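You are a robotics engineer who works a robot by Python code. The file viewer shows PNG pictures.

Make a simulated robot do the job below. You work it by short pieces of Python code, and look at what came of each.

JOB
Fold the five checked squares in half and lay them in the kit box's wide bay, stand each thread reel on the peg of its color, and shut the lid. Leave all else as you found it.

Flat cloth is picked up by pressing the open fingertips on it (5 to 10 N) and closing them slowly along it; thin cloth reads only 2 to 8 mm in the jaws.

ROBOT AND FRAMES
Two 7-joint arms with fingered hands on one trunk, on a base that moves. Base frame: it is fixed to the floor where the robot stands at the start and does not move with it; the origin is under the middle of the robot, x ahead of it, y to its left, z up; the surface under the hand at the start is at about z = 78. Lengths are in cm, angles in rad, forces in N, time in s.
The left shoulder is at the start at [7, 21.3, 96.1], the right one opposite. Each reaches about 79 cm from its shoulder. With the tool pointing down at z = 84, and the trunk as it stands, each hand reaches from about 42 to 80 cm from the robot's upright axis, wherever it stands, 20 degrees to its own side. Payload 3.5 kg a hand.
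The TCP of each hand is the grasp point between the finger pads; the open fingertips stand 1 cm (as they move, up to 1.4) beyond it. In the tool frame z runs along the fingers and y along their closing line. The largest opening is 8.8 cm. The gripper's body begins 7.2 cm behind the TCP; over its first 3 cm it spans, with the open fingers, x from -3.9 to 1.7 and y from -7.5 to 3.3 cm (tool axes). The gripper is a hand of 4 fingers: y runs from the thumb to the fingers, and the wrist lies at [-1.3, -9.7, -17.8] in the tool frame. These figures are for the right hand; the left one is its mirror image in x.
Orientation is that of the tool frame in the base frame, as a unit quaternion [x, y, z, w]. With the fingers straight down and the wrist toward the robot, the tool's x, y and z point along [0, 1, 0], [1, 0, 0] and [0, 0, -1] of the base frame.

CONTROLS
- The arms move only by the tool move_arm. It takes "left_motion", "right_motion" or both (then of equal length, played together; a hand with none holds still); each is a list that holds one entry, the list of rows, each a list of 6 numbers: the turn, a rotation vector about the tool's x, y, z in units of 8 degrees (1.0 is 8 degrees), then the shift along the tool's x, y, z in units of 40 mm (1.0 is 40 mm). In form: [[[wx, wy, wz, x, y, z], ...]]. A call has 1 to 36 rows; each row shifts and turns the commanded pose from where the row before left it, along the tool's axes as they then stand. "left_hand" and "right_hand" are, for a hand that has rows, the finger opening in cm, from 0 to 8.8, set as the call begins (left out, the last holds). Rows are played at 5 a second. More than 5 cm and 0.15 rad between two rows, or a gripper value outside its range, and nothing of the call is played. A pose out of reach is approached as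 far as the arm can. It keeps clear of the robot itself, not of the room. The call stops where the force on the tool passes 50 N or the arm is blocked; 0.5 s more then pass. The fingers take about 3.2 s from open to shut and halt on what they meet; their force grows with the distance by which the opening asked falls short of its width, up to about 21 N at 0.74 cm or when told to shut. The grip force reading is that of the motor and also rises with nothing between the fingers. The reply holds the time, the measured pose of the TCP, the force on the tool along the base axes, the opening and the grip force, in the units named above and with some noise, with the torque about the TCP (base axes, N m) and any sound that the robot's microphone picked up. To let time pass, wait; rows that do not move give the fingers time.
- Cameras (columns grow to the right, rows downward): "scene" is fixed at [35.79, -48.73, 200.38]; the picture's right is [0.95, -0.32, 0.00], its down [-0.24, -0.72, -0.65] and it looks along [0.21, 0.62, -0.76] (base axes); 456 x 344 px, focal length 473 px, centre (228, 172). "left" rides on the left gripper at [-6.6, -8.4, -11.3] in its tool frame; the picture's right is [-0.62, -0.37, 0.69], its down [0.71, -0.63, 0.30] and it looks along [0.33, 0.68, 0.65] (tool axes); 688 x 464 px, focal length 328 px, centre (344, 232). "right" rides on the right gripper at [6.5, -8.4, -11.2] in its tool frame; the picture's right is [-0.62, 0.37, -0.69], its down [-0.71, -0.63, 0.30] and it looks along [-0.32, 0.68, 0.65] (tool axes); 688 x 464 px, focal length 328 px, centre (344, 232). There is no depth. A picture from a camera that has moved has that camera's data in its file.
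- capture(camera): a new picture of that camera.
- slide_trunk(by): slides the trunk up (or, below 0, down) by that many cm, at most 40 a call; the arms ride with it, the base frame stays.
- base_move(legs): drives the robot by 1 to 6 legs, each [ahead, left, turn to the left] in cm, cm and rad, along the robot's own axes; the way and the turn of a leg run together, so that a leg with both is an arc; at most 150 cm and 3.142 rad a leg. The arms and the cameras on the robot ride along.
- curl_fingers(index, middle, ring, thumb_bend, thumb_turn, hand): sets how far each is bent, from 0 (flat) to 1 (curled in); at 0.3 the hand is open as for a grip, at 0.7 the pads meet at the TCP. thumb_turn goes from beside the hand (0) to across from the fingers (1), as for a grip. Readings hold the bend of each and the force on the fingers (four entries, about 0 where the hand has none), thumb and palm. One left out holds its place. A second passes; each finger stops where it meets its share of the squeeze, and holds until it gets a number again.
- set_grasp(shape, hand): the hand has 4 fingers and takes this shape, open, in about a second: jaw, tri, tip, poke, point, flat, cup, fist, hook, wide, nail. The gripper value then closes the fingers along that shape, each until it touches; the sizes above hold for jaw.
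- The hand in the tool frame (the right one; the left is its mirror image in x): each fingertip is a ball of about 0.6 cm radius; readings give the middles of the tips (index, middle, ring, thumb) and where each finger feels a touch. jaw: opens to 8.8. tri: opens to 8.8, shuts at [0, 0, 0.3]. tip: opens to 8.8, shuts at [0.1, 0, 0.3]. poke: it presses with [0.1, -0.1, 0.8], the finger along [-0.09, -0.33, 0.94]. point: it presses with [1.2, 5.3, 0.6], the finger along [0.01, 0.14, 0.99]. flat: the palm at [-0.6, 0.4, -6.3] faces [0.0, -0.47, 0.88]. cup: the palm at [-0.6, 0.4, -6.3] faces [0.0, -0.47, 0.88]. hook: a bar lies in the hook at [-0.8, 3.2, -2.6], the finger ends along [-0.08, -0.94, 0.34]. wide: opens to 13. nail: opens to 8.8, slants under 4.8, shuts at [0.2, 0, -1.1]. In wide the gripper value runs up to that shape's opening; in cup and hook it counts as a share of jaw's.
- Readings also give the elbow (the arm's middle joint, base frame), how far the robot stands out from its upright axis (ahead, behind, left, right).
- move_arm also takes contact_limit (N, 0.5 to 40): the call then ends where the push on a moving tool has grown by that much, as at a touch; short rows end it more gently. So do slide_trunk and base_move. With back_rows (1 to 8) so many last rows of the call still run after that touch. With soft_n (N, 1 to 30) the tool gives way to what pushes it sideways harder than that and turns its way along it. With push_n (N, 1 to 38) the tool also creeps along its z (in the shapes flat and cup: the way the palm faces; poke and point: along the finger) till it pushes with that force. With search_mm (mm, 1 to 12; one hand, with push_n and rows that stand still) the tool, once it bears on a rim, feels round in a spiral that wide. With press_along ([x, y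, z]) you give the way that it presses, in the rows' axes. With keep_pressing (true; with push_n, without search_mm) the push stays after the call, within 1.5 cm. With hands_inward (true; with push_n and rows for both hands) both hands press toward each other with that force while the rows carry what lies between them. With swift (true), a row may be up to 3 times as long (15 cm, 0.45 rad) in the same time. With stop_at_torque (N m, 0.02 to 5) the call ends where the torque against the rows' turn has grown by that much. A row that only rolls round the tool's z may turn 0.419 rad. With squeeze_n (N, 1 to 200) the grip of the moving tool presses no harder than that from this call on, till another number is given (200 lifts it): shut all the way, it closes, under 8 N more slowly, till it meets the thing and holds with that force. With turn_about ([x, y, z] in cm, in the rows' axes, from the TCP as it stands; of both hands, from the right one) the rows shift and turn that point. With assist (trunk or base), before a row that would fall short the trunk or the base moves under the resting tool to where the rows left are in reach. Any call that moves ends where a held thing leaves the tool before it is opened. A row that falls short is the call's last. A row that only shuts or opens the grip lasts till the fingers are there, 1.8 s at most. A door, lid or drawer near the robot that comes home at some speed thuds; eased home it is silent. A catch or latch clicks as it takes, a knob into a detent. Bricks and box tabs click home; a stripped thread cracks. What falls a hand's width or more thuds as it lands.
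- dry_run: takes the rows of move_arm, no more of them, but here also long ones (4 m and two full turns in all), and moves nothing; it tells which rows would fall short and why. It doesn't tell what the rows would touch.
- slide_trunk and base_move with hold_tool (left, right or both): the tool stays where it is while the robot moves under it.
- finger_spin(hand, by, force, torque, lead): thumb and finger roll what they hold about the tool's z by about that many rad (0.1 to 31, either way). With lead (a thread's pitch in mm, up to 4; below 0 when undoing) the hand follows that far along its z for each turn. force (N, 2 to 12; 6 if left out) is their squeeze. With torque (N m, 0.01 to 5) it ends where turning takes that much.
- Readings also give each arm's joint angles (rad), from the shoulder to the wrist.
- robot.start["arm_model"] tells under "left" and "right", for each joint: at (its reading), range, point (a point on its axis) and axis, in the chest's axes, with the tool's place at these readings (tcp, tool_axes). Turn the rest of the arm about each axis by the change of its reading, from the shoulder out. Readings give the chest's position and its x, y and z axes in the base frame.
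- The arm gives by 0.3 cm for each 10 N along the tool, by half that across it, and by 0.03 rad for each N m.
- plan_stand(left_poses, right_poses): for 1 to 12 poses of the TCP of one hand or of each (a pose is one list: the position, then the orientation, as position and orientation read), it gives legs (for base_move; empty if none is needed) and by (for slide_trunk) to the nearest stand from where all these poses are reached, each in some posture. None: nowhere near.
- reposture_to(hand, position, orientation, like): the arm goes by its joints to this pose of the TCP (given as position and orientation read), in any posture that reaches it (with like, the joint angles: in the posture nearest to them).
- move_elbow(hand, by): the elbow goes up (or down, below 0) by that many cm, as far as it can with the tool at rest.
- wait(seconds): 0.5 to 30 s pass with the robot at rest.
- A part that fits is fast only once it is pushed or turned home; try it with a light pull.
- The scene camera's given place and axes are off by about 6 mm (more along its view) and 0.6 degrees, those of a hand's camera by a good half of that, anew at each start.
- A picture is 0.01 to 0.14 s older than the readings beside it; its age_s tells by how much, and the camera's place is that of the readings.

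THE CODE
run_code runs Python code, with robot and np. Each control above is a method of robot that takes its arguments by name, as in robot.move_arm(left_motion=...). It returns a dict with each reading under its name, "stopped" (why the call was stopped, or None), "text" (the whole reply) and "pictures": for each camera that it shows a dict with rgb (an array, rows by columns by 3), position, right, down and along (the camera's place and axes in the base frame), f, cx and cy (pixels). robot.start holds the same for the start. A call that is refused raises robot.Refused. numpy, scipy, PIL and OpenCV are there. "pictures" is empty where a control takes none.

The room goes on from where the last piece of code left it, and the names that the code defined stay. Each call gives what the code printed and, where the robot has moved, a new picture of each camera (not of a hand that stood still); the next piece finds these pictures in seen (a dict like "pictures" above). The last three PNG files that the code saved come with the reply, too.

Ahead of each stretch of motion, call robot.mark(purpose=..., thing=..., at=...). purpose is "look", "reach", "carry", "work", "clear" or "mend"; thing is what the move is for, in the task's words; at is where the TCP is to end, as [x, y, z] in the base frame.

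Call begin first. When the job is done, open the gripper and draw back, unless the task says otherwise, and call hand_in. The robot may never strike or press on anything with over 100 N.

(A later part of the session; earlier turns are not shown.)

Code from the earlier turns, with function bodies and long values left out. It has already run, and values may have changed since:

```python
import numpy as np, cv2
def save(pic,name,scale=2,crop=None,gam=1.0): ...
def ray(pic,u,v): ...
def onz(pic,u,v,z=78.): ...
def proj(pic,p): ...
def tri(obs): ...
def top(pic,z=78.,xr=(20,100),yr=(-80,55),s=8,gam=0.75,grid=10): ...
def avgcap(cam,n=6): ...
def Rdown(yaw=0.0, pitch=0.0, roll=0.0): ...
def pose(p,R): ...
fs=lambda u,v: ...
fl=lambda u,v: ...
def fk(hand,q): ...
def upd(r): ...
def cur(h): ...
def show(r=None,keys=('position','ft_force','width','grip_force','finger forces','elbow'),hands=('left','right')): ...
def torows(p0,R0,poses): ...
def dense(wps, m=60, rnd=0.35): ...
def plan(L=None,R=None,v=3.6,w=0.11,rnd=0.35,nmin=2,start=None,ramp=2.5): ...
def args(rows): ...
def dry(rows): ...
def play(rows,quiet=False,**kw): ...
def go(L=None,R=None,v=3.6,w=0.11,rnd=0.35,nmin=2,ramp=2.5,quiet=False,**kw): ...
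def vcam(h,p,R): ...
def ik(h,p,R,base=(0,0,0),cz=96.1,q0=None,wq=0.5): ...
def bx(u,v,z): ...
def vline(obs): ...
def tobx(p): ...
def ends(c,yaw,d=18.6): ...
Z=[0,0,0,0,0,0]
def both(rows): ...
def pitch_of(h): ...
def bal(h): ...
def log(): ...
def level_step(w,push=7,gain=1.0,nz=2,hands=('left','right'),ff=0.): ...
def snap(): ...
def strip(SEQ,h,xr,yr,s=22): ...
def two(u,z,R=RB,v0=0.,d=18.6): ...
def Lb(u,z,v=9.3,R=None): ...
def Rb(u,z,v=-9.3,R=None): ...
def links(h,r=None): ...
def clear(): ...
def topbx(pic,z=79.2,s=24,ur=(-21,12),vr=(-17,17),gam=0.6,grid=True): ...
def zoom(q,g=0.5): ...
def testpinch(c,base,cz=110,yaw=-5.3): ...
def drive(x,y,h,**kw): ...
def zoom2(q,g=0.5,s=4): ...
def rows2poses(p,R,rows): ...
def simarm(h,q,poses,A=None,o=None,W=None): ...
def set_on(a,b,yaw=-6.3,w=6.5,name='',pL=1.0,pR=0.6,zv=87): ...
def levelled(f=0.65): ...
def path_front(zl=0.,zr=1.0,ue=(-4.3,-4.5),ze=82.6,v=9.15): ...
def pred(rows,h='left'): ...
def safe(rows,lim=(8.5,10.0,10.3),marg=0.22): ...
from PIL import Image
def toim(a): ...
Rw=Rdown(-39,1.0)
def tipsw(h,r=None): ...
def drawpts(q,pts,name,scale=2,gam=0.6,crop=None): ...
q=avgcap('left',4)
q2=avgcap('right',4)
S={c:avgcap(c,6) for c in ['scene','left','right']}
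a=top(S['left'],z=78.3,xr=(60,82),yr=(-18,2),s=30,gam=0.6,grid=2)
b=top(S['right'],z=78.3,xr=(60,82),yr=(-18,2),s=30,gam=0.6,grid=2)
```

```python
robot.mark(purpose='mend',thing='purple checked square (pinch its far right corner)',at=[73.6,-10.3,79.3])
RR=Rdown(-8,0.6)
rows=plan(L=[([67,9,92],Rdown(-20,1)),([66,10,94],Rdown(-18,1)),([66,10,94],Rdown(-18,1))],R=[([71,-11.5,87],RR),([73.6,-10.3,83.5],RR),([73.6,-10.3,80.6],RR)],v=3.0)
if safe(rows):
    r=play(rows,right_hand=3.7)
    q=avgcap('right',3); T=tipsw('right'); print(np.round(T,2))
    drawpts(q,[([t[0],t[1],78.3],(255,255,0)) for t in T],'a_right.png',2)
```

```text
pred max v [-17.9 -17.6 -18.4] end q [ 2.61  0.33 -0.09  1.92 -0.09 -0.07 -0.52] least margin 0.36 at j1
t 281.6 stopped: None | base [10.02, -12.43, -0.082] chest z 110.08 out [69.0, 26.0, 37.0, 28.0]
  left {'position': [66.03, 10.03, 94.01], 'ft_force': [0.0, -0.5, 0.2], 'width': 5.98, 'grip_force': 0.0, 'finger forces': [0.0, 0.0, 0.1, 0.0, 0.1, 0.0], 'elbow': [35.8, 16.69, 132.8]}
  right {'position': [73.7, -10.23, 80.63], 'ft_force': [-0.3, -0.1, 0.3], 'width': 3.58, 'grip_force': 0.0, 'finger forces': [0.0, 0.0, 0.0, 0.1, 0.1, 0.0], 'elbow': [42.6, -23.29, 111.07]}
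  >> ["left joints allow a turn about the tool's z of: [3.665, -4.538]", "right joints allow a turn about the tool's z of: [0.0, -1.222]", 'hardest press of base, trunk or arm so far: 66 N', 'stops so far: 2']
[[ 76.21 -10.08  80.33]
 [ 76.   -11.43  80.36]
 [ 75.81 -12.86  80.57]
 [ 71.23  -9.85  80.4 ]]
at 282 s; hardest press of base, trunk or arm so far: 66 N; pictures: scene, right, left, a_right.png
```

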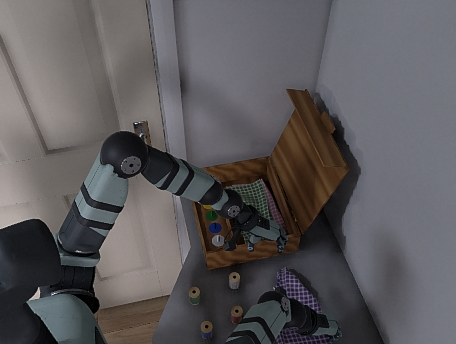

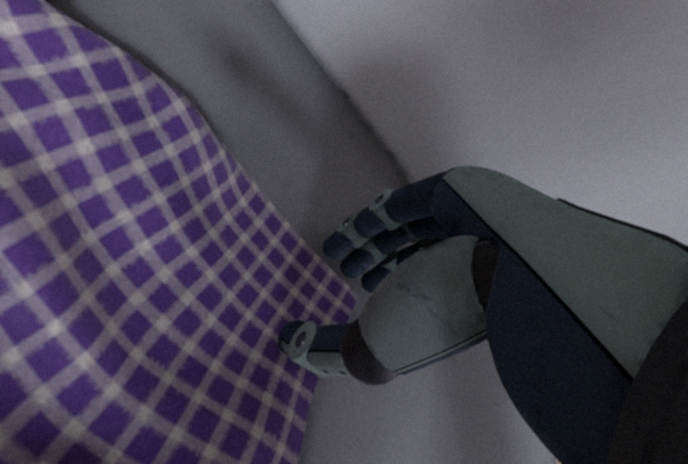

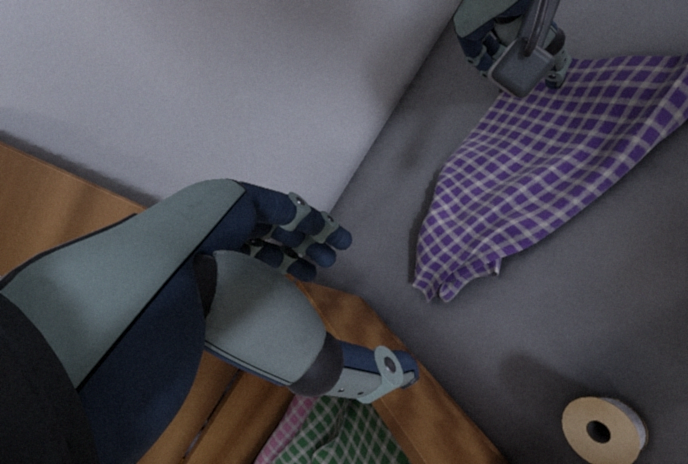

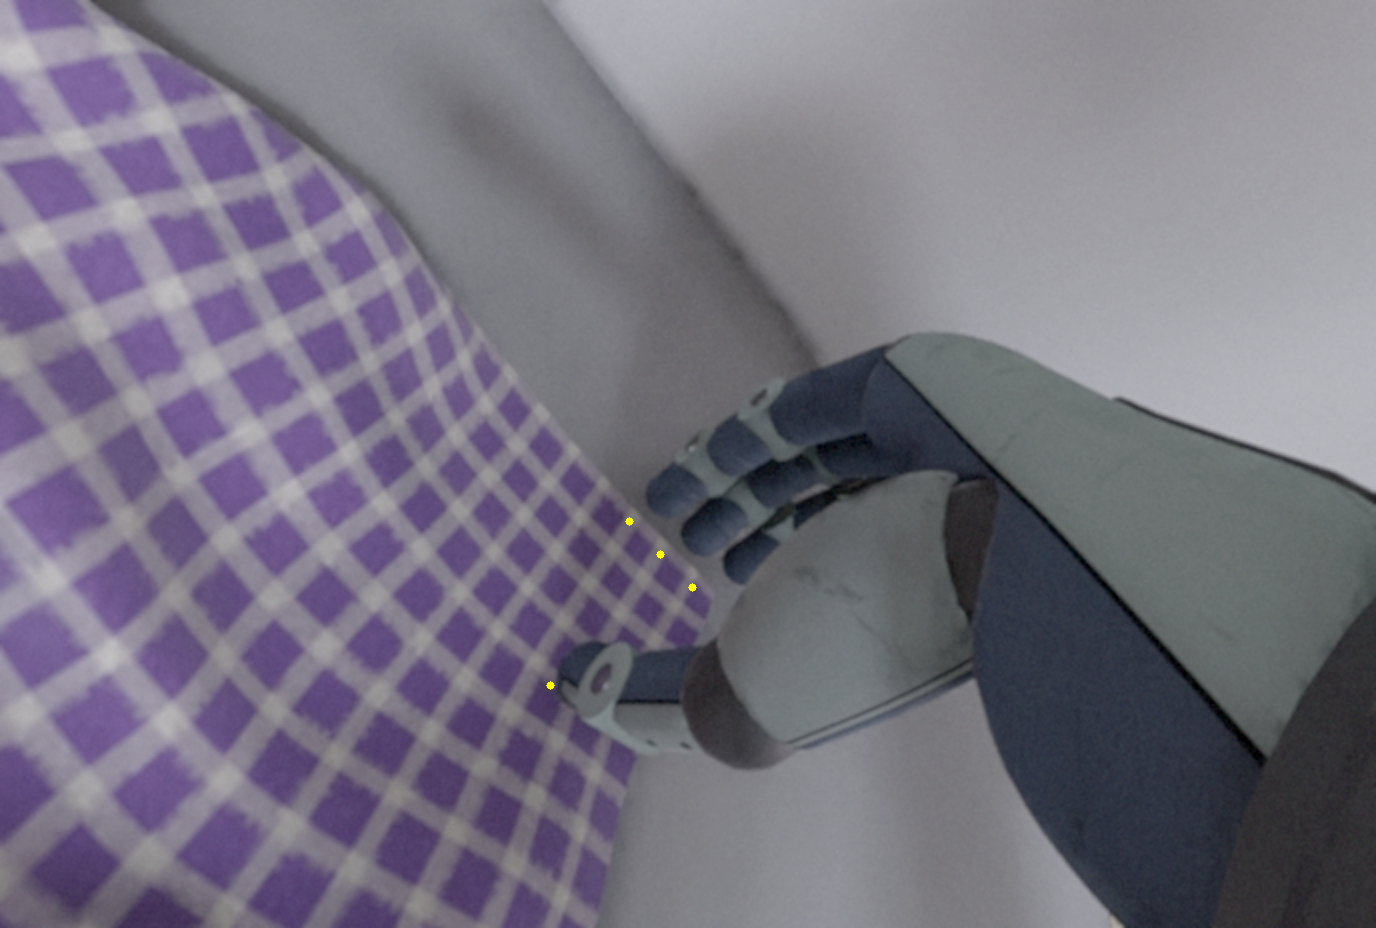

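```python
r=upd(robot.move_arm(right_motion=[[[0,0,0,0,0,0.7/4]]+[Z]*5],push_n=8)); show(r,hands=('right',)); print(bal('right'))
q=avgcap('right',3); save(q,'a_right.png',4,crop=(200,180,440,420),gam=0.55)
```

```text
t 283.2 stopped: None | base [10.02, -12.43, -0.082] chest z 110.08 out [69.0, 26.0, 37.0, 28.0]
  right {'position': [73.7, -10.29, 79.29], 'ft_force': [-0.5, 0.5, 9.5], 'width': 3.65, 'grip_force': 0.1, 'finger forces': [0.0, 0.0, 0.0, 0.1, 0.0, 0.0], 'elbow': [42.51, -23.02, 109.9]}
  >> ["right joints allow a turn about the tool's z of: [0.0, -1.222]", 'hardest press of base, trunk or arm so far: 66 N', 'stops so far: 2']
(np.float64(-2.278982965418073), np.float64(9.505348898126986))
at 283 s; hardest press of base, trunk or arm so far: 66 N; pictures: scene, right, a_right.png
```

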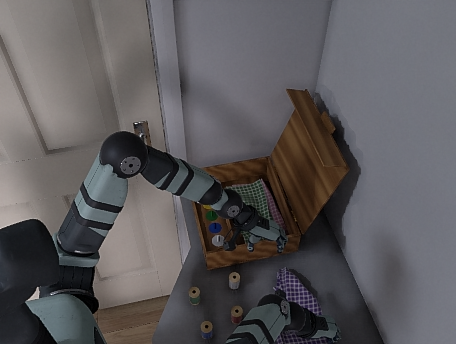

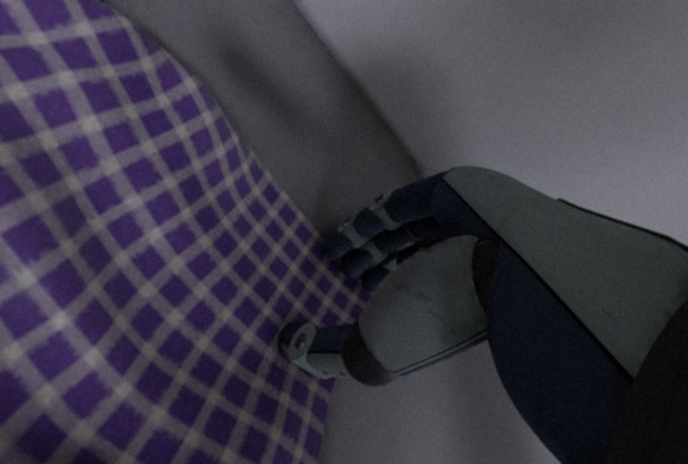

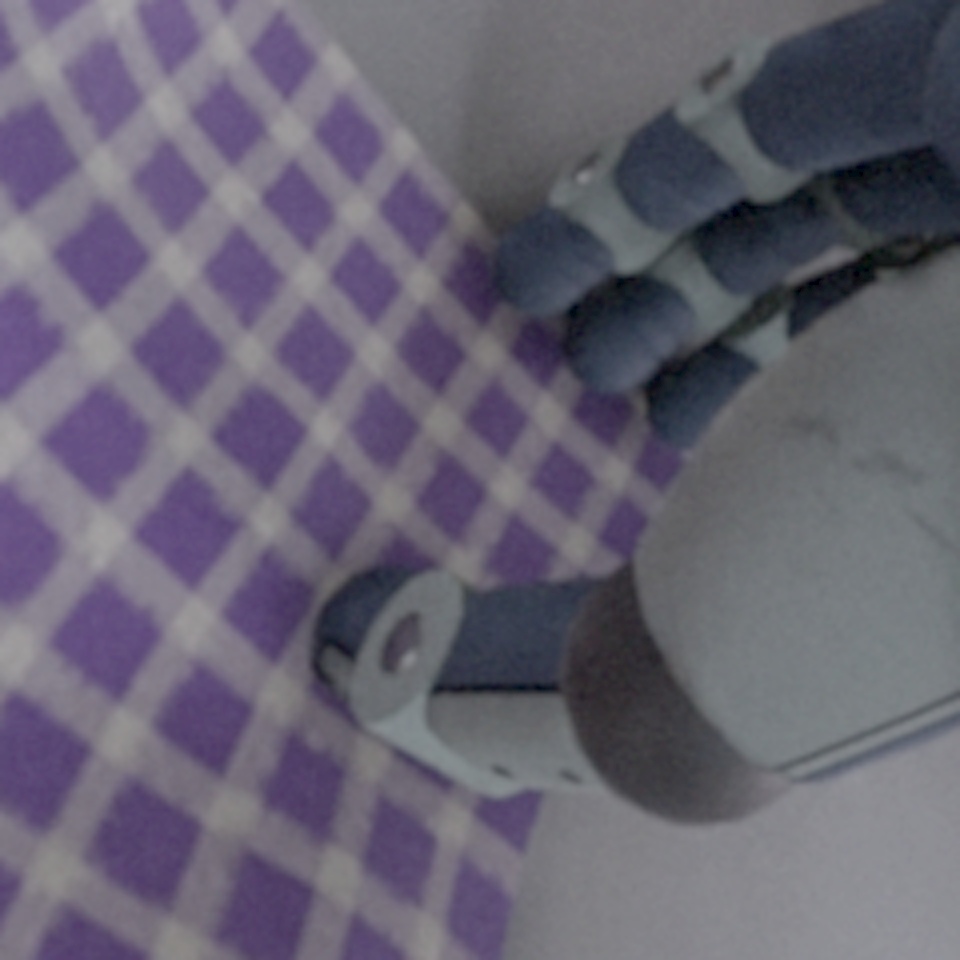

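```python
level_step(None,push=8,hands=('right',)); print(bal('right'))
y,f=bal('right')
if abs(y)<1.9:
    r=upd(robot.move_arm(right_motion=[[Z]*9],right_hand=0.0,push_n=6)); show(r,hands=('right',)); print(r['right_fingertips'])
q=avgcap('right',3); save(q,'a_right.png',4,crop=(200,180,440,420),gam=0.55)
```

```text
t284.0 | l w5.98 z94.03 p1.1 F[0.0, -0.4, 0.3] y0.0 f(3.60,0.37,0.23) th(-3.68,0.21) | r w3.58 z79.32 p-0.2 F[-0.6, -0.2, 7.1] y-1.5 f(2.45,0.33,0.30) th(-2.43,0.32) 
(np.float64(-1.5379103972447257), np.float64(7.097791008490891))
t 288.2 stopped: None | base [10.02, -12.43, -0.082] chest z 110.09 out [67.0, 26.0, 37.0, 28.0]
  right {'position': [73.76, -10.27, 79.23], 'ft_force': [0.0, -0.5, 4.5], 'width': 0.0, 'grip_force': 21.0, 'finger forces': [0.1, 0.1, 0.0, 0.0, 0.0, 0.1], 'elbow': [42.29, -22.7, 109.59]}
  >> ["right joints allow a turn about the tool's z of: [0.0, -1.222]", 'hardest press of base, trunk or arm so far: 66 N', 'stops so far: 2']
[[0.61, 0.18, 0.27], [-0.94, -0.14, 0.29], [-2.29, -0.22, 0.01], [-0.06, 0.61, -0.13]]
at 290 s; hardest press of base, trunk or arm so far: 66 N; pictures: scene, right, a_right.png
```

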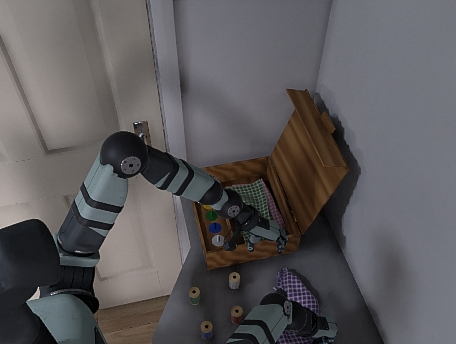

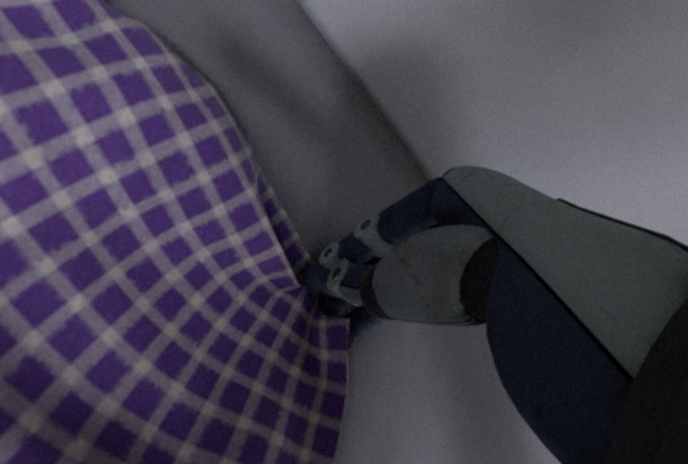

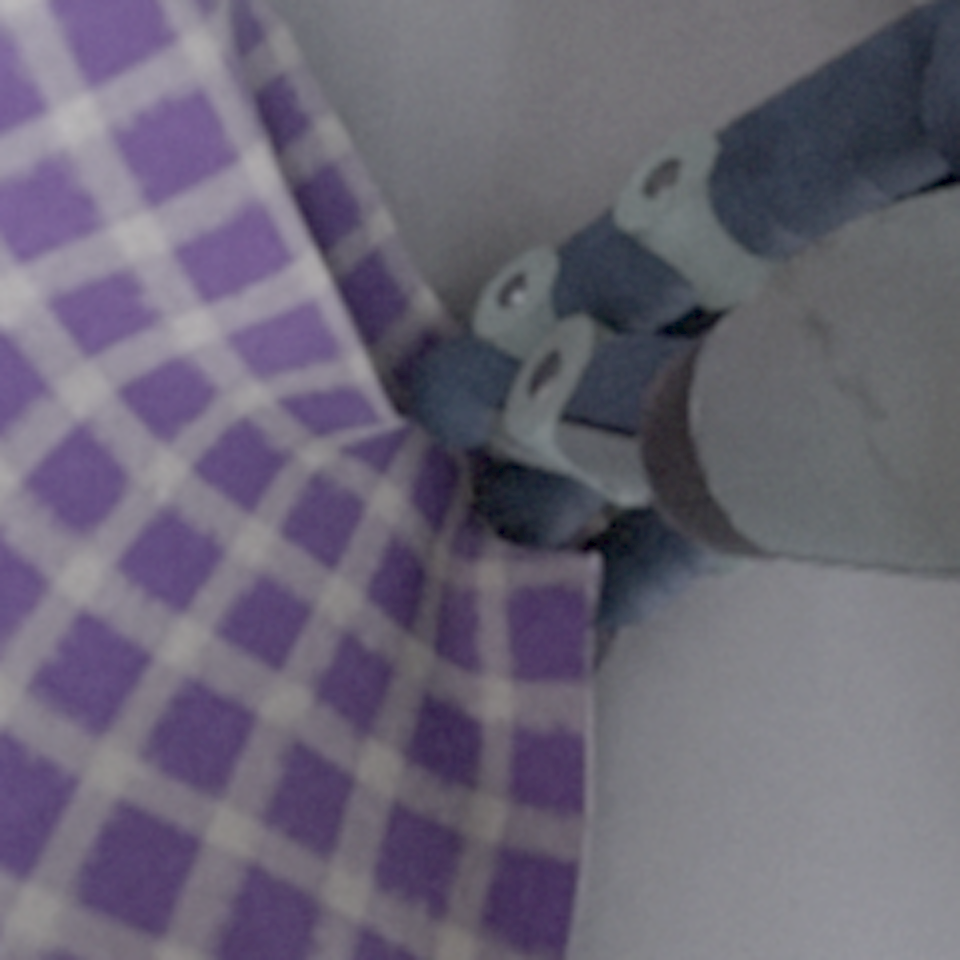

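```python
RR=Rdown(-8,0.3)
r=go(R=[([73.7,-10.3,81.5],RR),([72.5,-10.2,82.2],RR)],v=0.6,right_hand=5.6,quiet=True)
r=upd(robot.move_arm(right_motion=[[Z]*4])); show(r,hands=('right',))
q=avgcap('right',3); T=tipsw('right'); print(np.round(T,2))
drawpts(q,[([t[0],t[1],78.4],(255,255,0)) for t in T],'a_right.png',3,crop=(100,100,460,440))
```

```text
t 294.3 stopped: None | base [10.02, -12.43, -0.082] chest z 110.1 out [68.0, 26.0, 37.0, 28.0]
  right {'position': [72.4, -10.23, 81.88], 'ft_force': [-0.3, -0.1, 0.5], 'width': 5.41, 'grip_force': 0.1, 'finger forces': [0.0, 0.0, 0.0, 0.0, 0.0, 0.0], 'elbow': [43.01, -24.71, 112.38]}
  >> ["right joints allow a turn about the tool's z of: [0.175, -1.396]", 'hardest press of base, trunk or arm so far: 66 N', 'stops so far: 2']
[[ 75.86 -10.25  81.62]
 [ 75.65 -11.65  81.62]
 [ 75.42 -12.99  81.9 ]
 [ 68.99  -9.77  81.62]]
at 294 s; hardest press of base, trunk or arm so far: 66 N; pictures: scene, right, a_right.png
```

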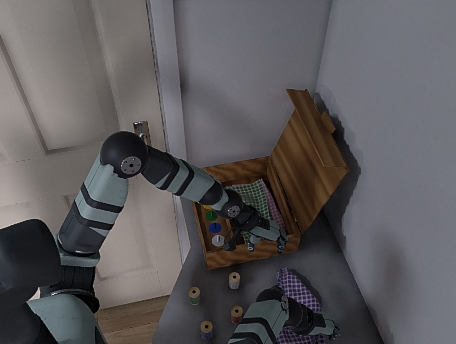

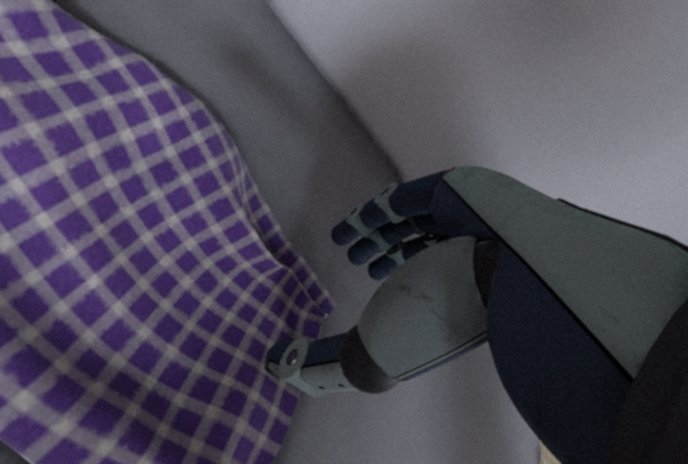

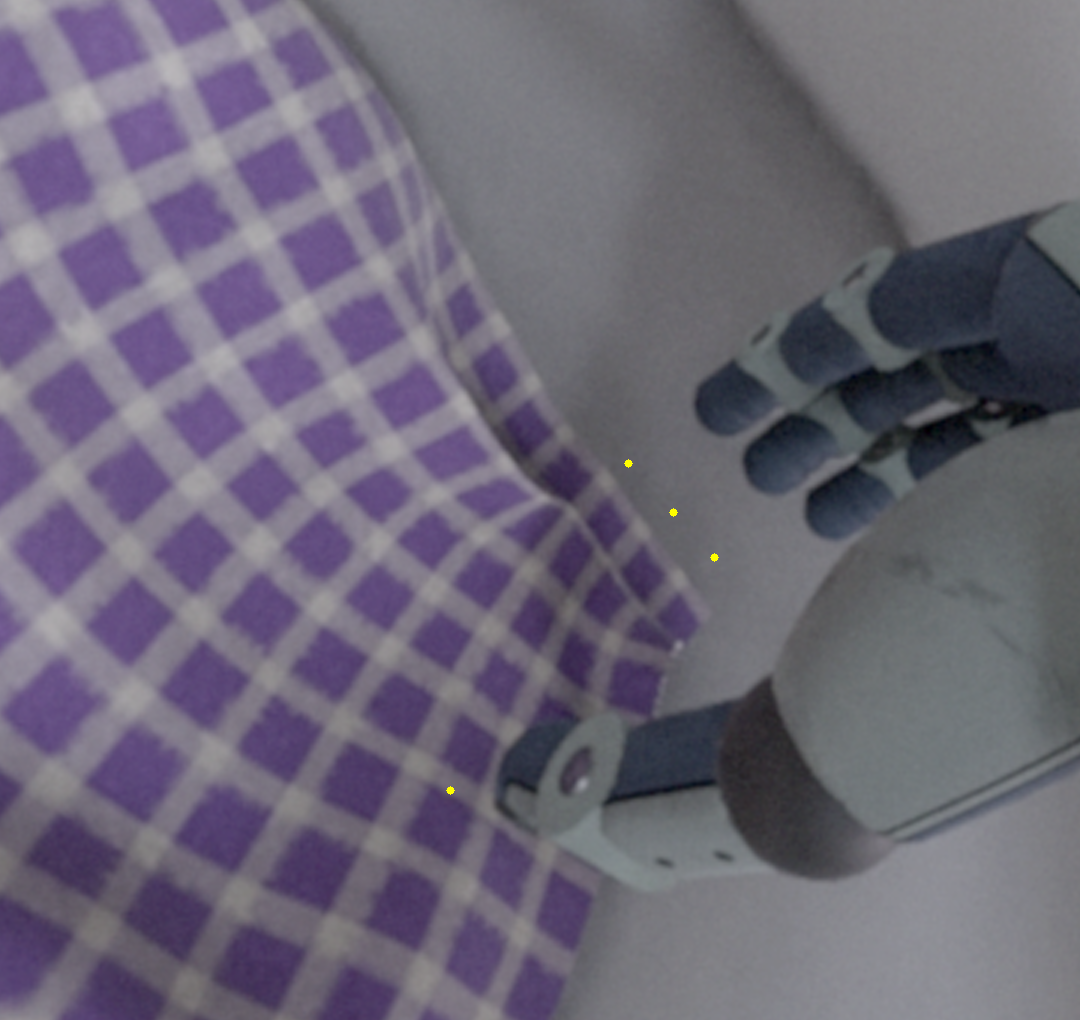

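```python
r=go(R=[([71.55,-10.2,80.8],RR),([71.55,-10.2,80.0],RR)],v=0.8,right_hand=5.1,quiet=True)
r=upd(robot.move_arm(right_motion=[[Z]*5],push_n=8)); log()
q=avgcap('right',3); save(q,'a_right.png',3,crop=(100,100,460,440),gam=0.55)
```

```text
t296.9 | l w5.98 z94.08 p1.1 F[0.1, -0.2, 0.4] y0.0 f(3.60,0.37,0.23) th(-3.68,0.21) | r w5.06 z79.26 p0.2 F[-0.7, -0.6, 8.2] y-2.0 f(3.15,0.32,0.32) th(-3.33,0.14)
at 297 s; hardest press of base, trunk or arm so far: 66 N; pictures: scene, right, a_right.png
```

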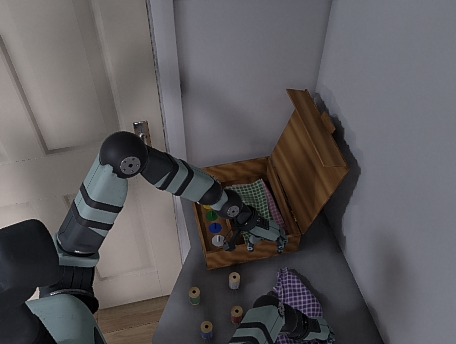

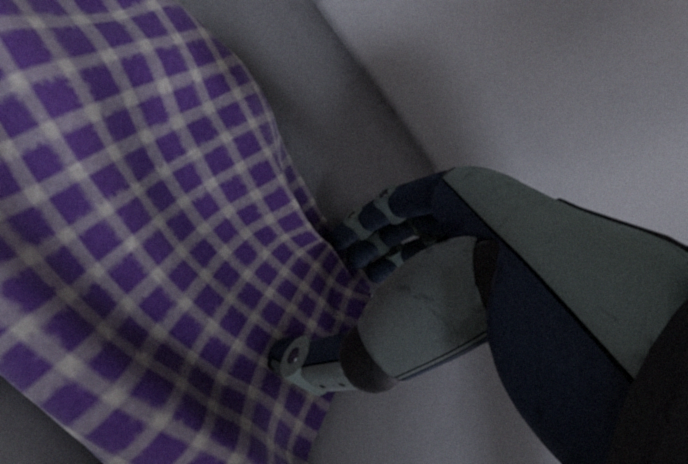

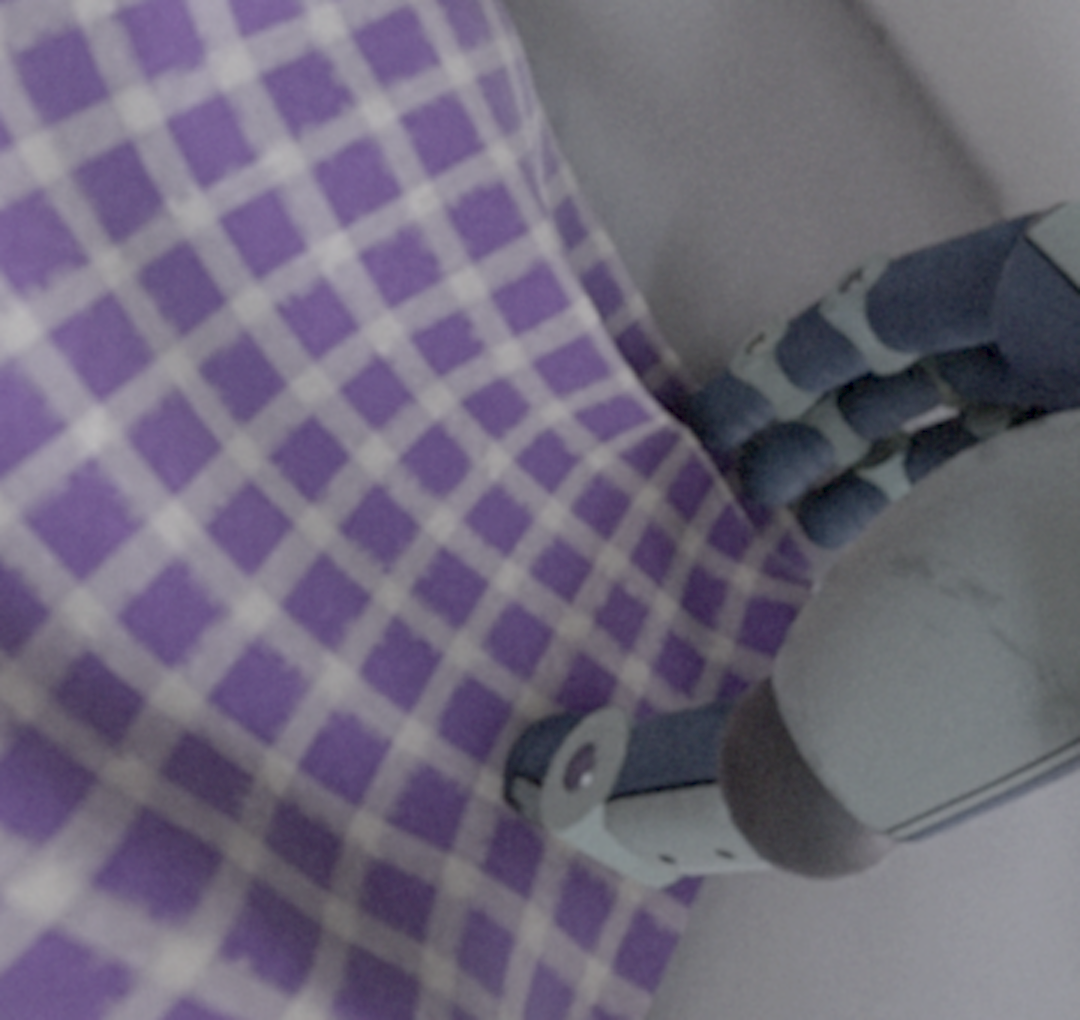

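```python
r=upd(robot.move_arm(right_motion=[[Z]*11],right_hand=0.0,push_n=8)); show(r,hands=('right',)); print(r['right_fingertips'])
q=avgcap('right',3); save(q,'a_right.png',3,crop=(100,100,460,440),gam=0.55)
```

```text
t 302.1 stopped: None | base [10.02, -12.43, -0.082] chest z 110.1 out [65.0, 26.0, 37.0, 28.0]
  right {'position': [71.5, -10.15, 79.27], 'ft_force': [-2.4, 0.4, 8.0], 'width': 0.0, 'grip_force': 20.9, 'finger forces': [0.1, 0.1, 0.1, 0.0, 0.1, 0.0], 'elbow': [43.1, -24.89, 111.11]}
  >> ["right joints allow a turn about the tool's z of: [0.175, -1.396]", 'hardest press of base, trunk or arm so far: 66 N', 'stops so far: 2']
[[0.44, -0.18, 0.15], [-0.92, -0.34, 0.31], [-2.26, -0.18, 0.05], [0.02, -1.53, 0.05]]
at 302 s; hardest press of base, trunk or arm so far: 66 N; pictures: scene, right, a_right.png
```

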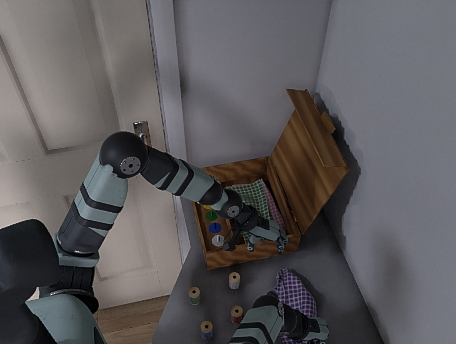

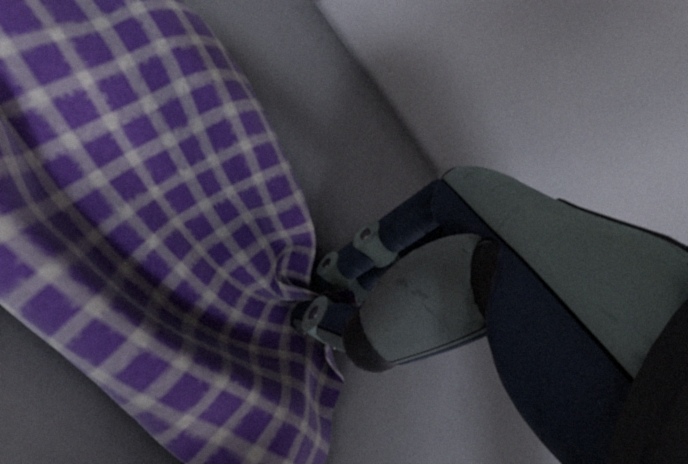

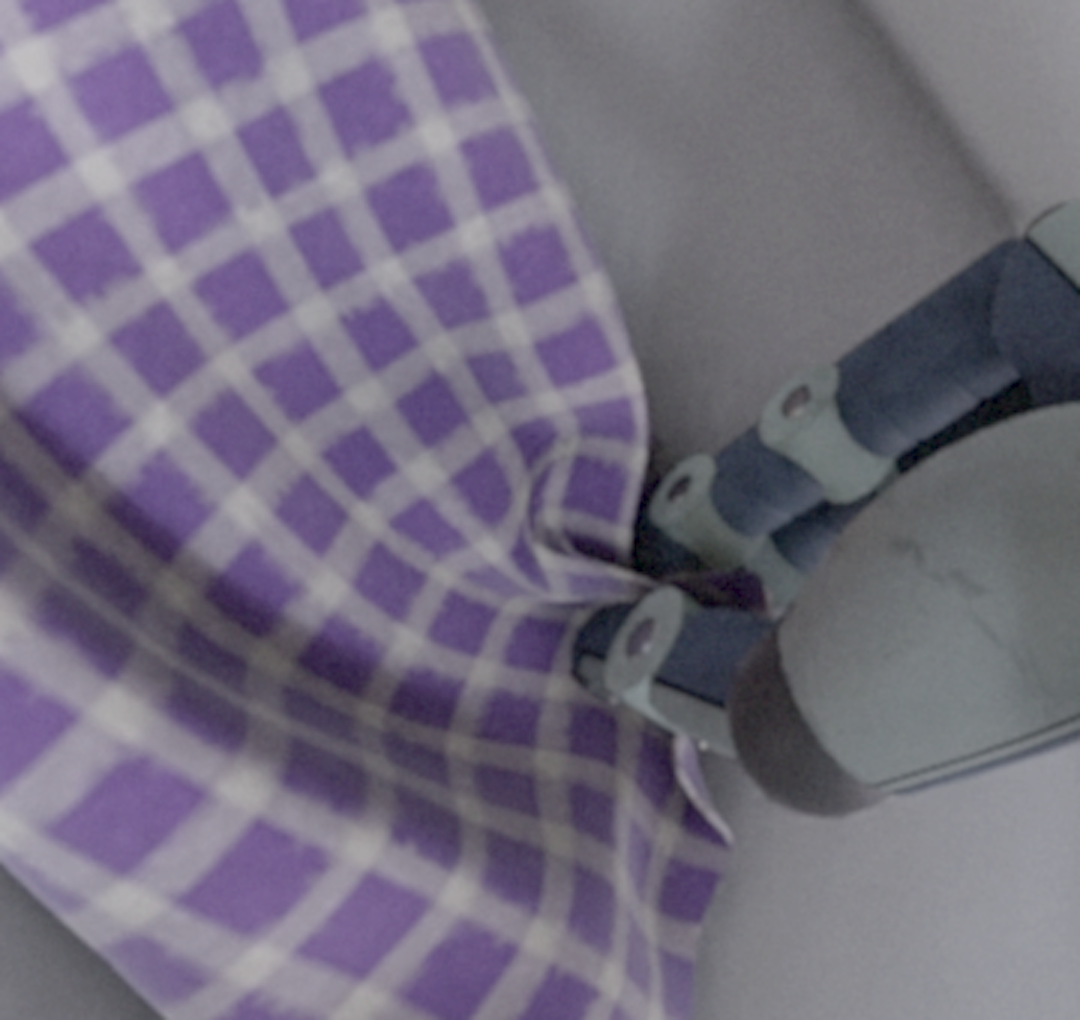

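```python
robot.mark(purpose='mend',thing='purple checked square (lift it to free the tucked corners)',at=[73,-8,94])
r=go(R=[([71.5,-10.15,82],RR),([73,-8,94],RR)],v=1.6); print(r['right_fingertips'])
S={c:avgcap(c,3) for c in ['left','right']}
save(S['left'],'a_left.png',3,crop=(300,0,688,340),gam=0.55); save(S['right'],'a_right.png',2,gam=0.55)
```

```text
t 306.4 stopped: None | base [10.02, -12.43, -0.082] chest z 110.16 out [66.0, 26.0, 37.0, 28.0]
  left {'position': [66.02, 9.99, 94.0], 'ft_force': [0.0, -0.3, 0.3], 'width': 5.98, 'grip_force': 0.1, 'finger forces': [0.0, 0.0, 0.0, 0.0, 0.0, 0.0], 'elbow': [35.89, 16.72, 132.79]}
  right {'position': [73.03, -7.99, 93.73], 'ft_force': [-0.7, 0.1, 0.3], 'width': 0.0, 'grip_force': 20.9, 'finger forces': [0.0, 0.1, 0.1, 0.0, 0.0, 0.1], 'elbow': [42.91, -24.31, 112.31]}
  >> ["right joints allow a turn about the tool's z of: [0.175, -0.873]", 'hardest press of base, trunk or arm so far: 66 N', 'stops so far: 2']
[[0.44, -0.18, 0.15], [-0.92, -0.34, 0.31], [-2.26, -0.18, 0.05], [-0.01, -1.39, 0.25]]
at 307 s; hardest press of base, trunk or arm so far: 66 N; pictures: scene, right, a_left.png, a_right.png
```

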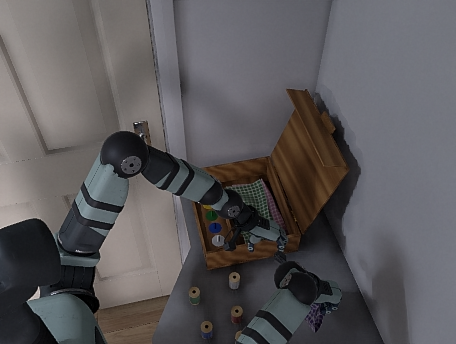

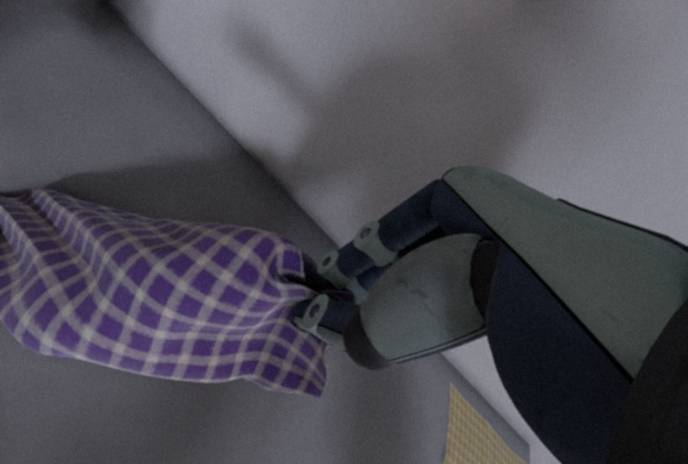

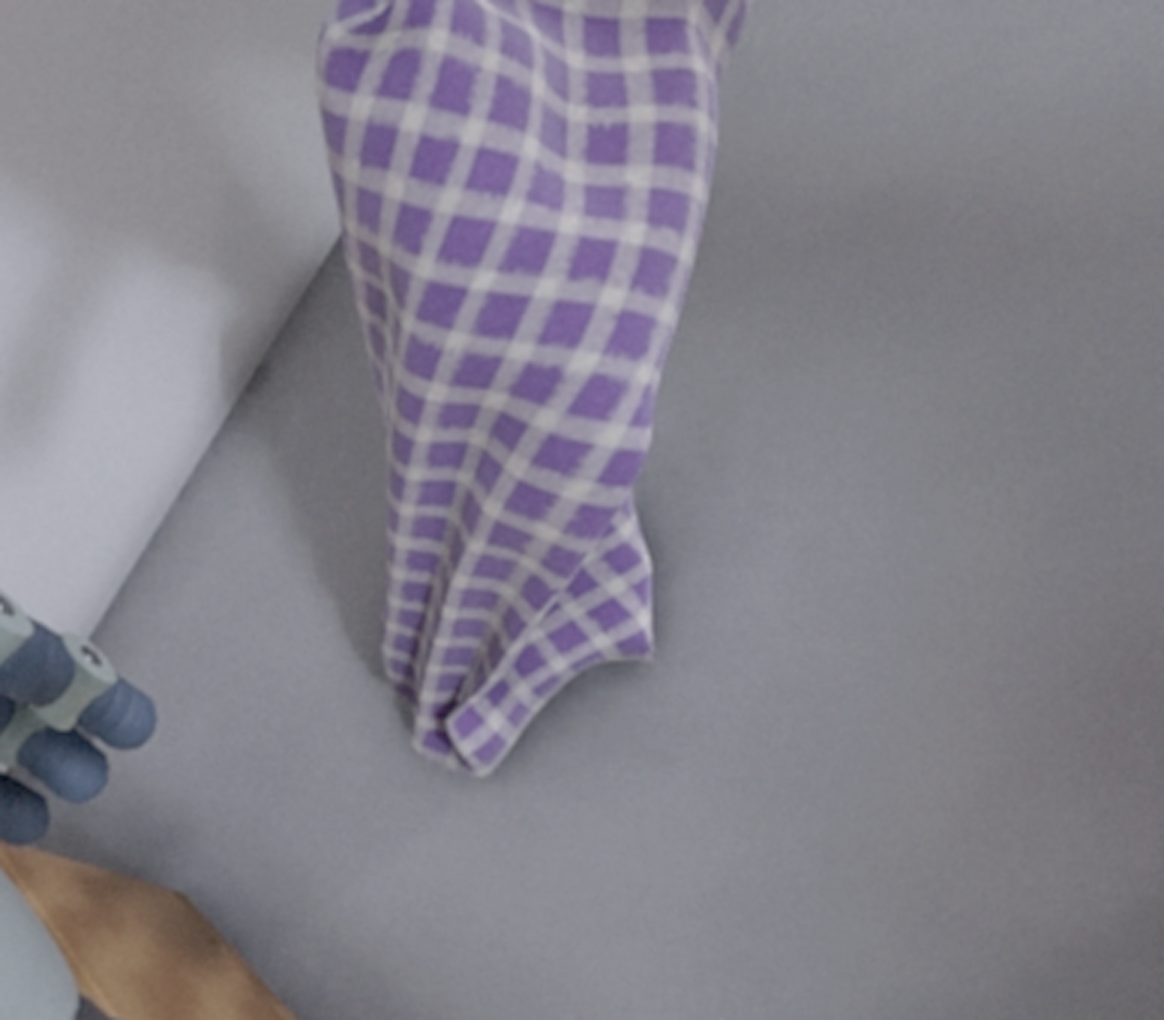

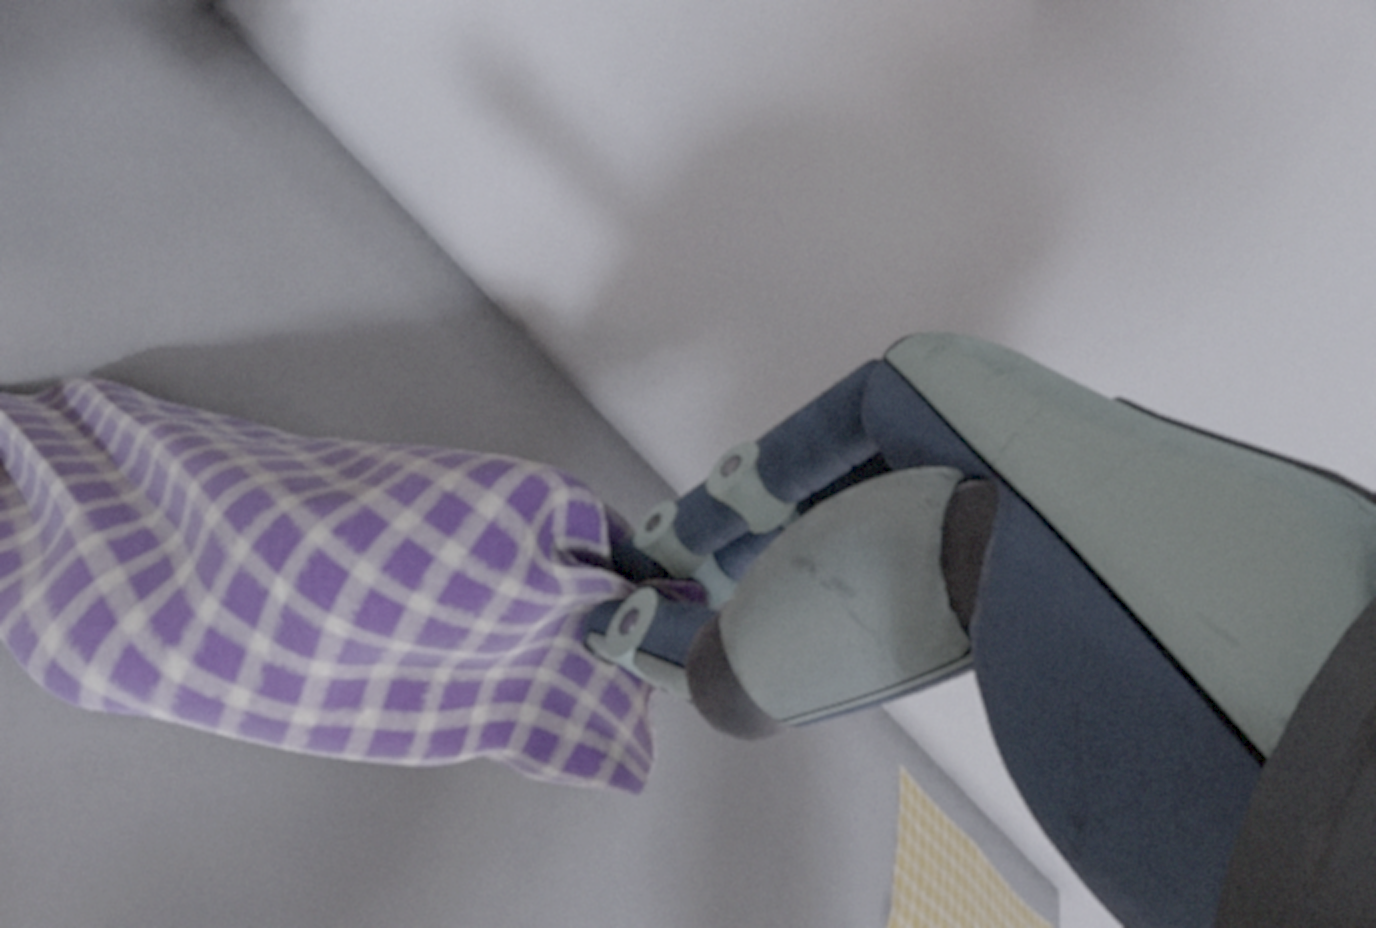

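```python
robot.mark(purpose='mend',thing='purple checked square (let it hang free)',at=[73,-6,109])
rows=plan(R=[([73,-6,109],Rdown(-8,0.3))],v=2.4)
if safe(rows): r=play(rows)
S={c:avgcap(c,3) for c in ['left','right','scene']}
save(S['left'],'a_left.png',3,crop=(300,0,688,340),gam=0.55); save(S['right'],'a_right.png',2,gam=0.55); save(S['scene'],'a_scene.png',6,crop=(240,200,400,344),gam=0.6)
```

```text
right hand would fall short: row 5, 6, 7, 8 (row 5: joint 2, 3 at its end (1 is at the shoulder); short by 0.8 cm and 0.0 rad; the last pose is in reach with the trunk moved by 10.0 cm; with assist the robot looks for a place from which the rows are in reach)
right fingertips at the last pose, as now bent (base frame): [[72.7, -5.5, 108.7], [72.5, -6.9, 108.6], [72.4, -8.3, 108.9], [71.5, -5.8, 108.7]]
at 307 s; hardest press of base, trunk or arm so far: 66 N; pictures: scene, a_left.png, a_right.png, a_scene.png
```

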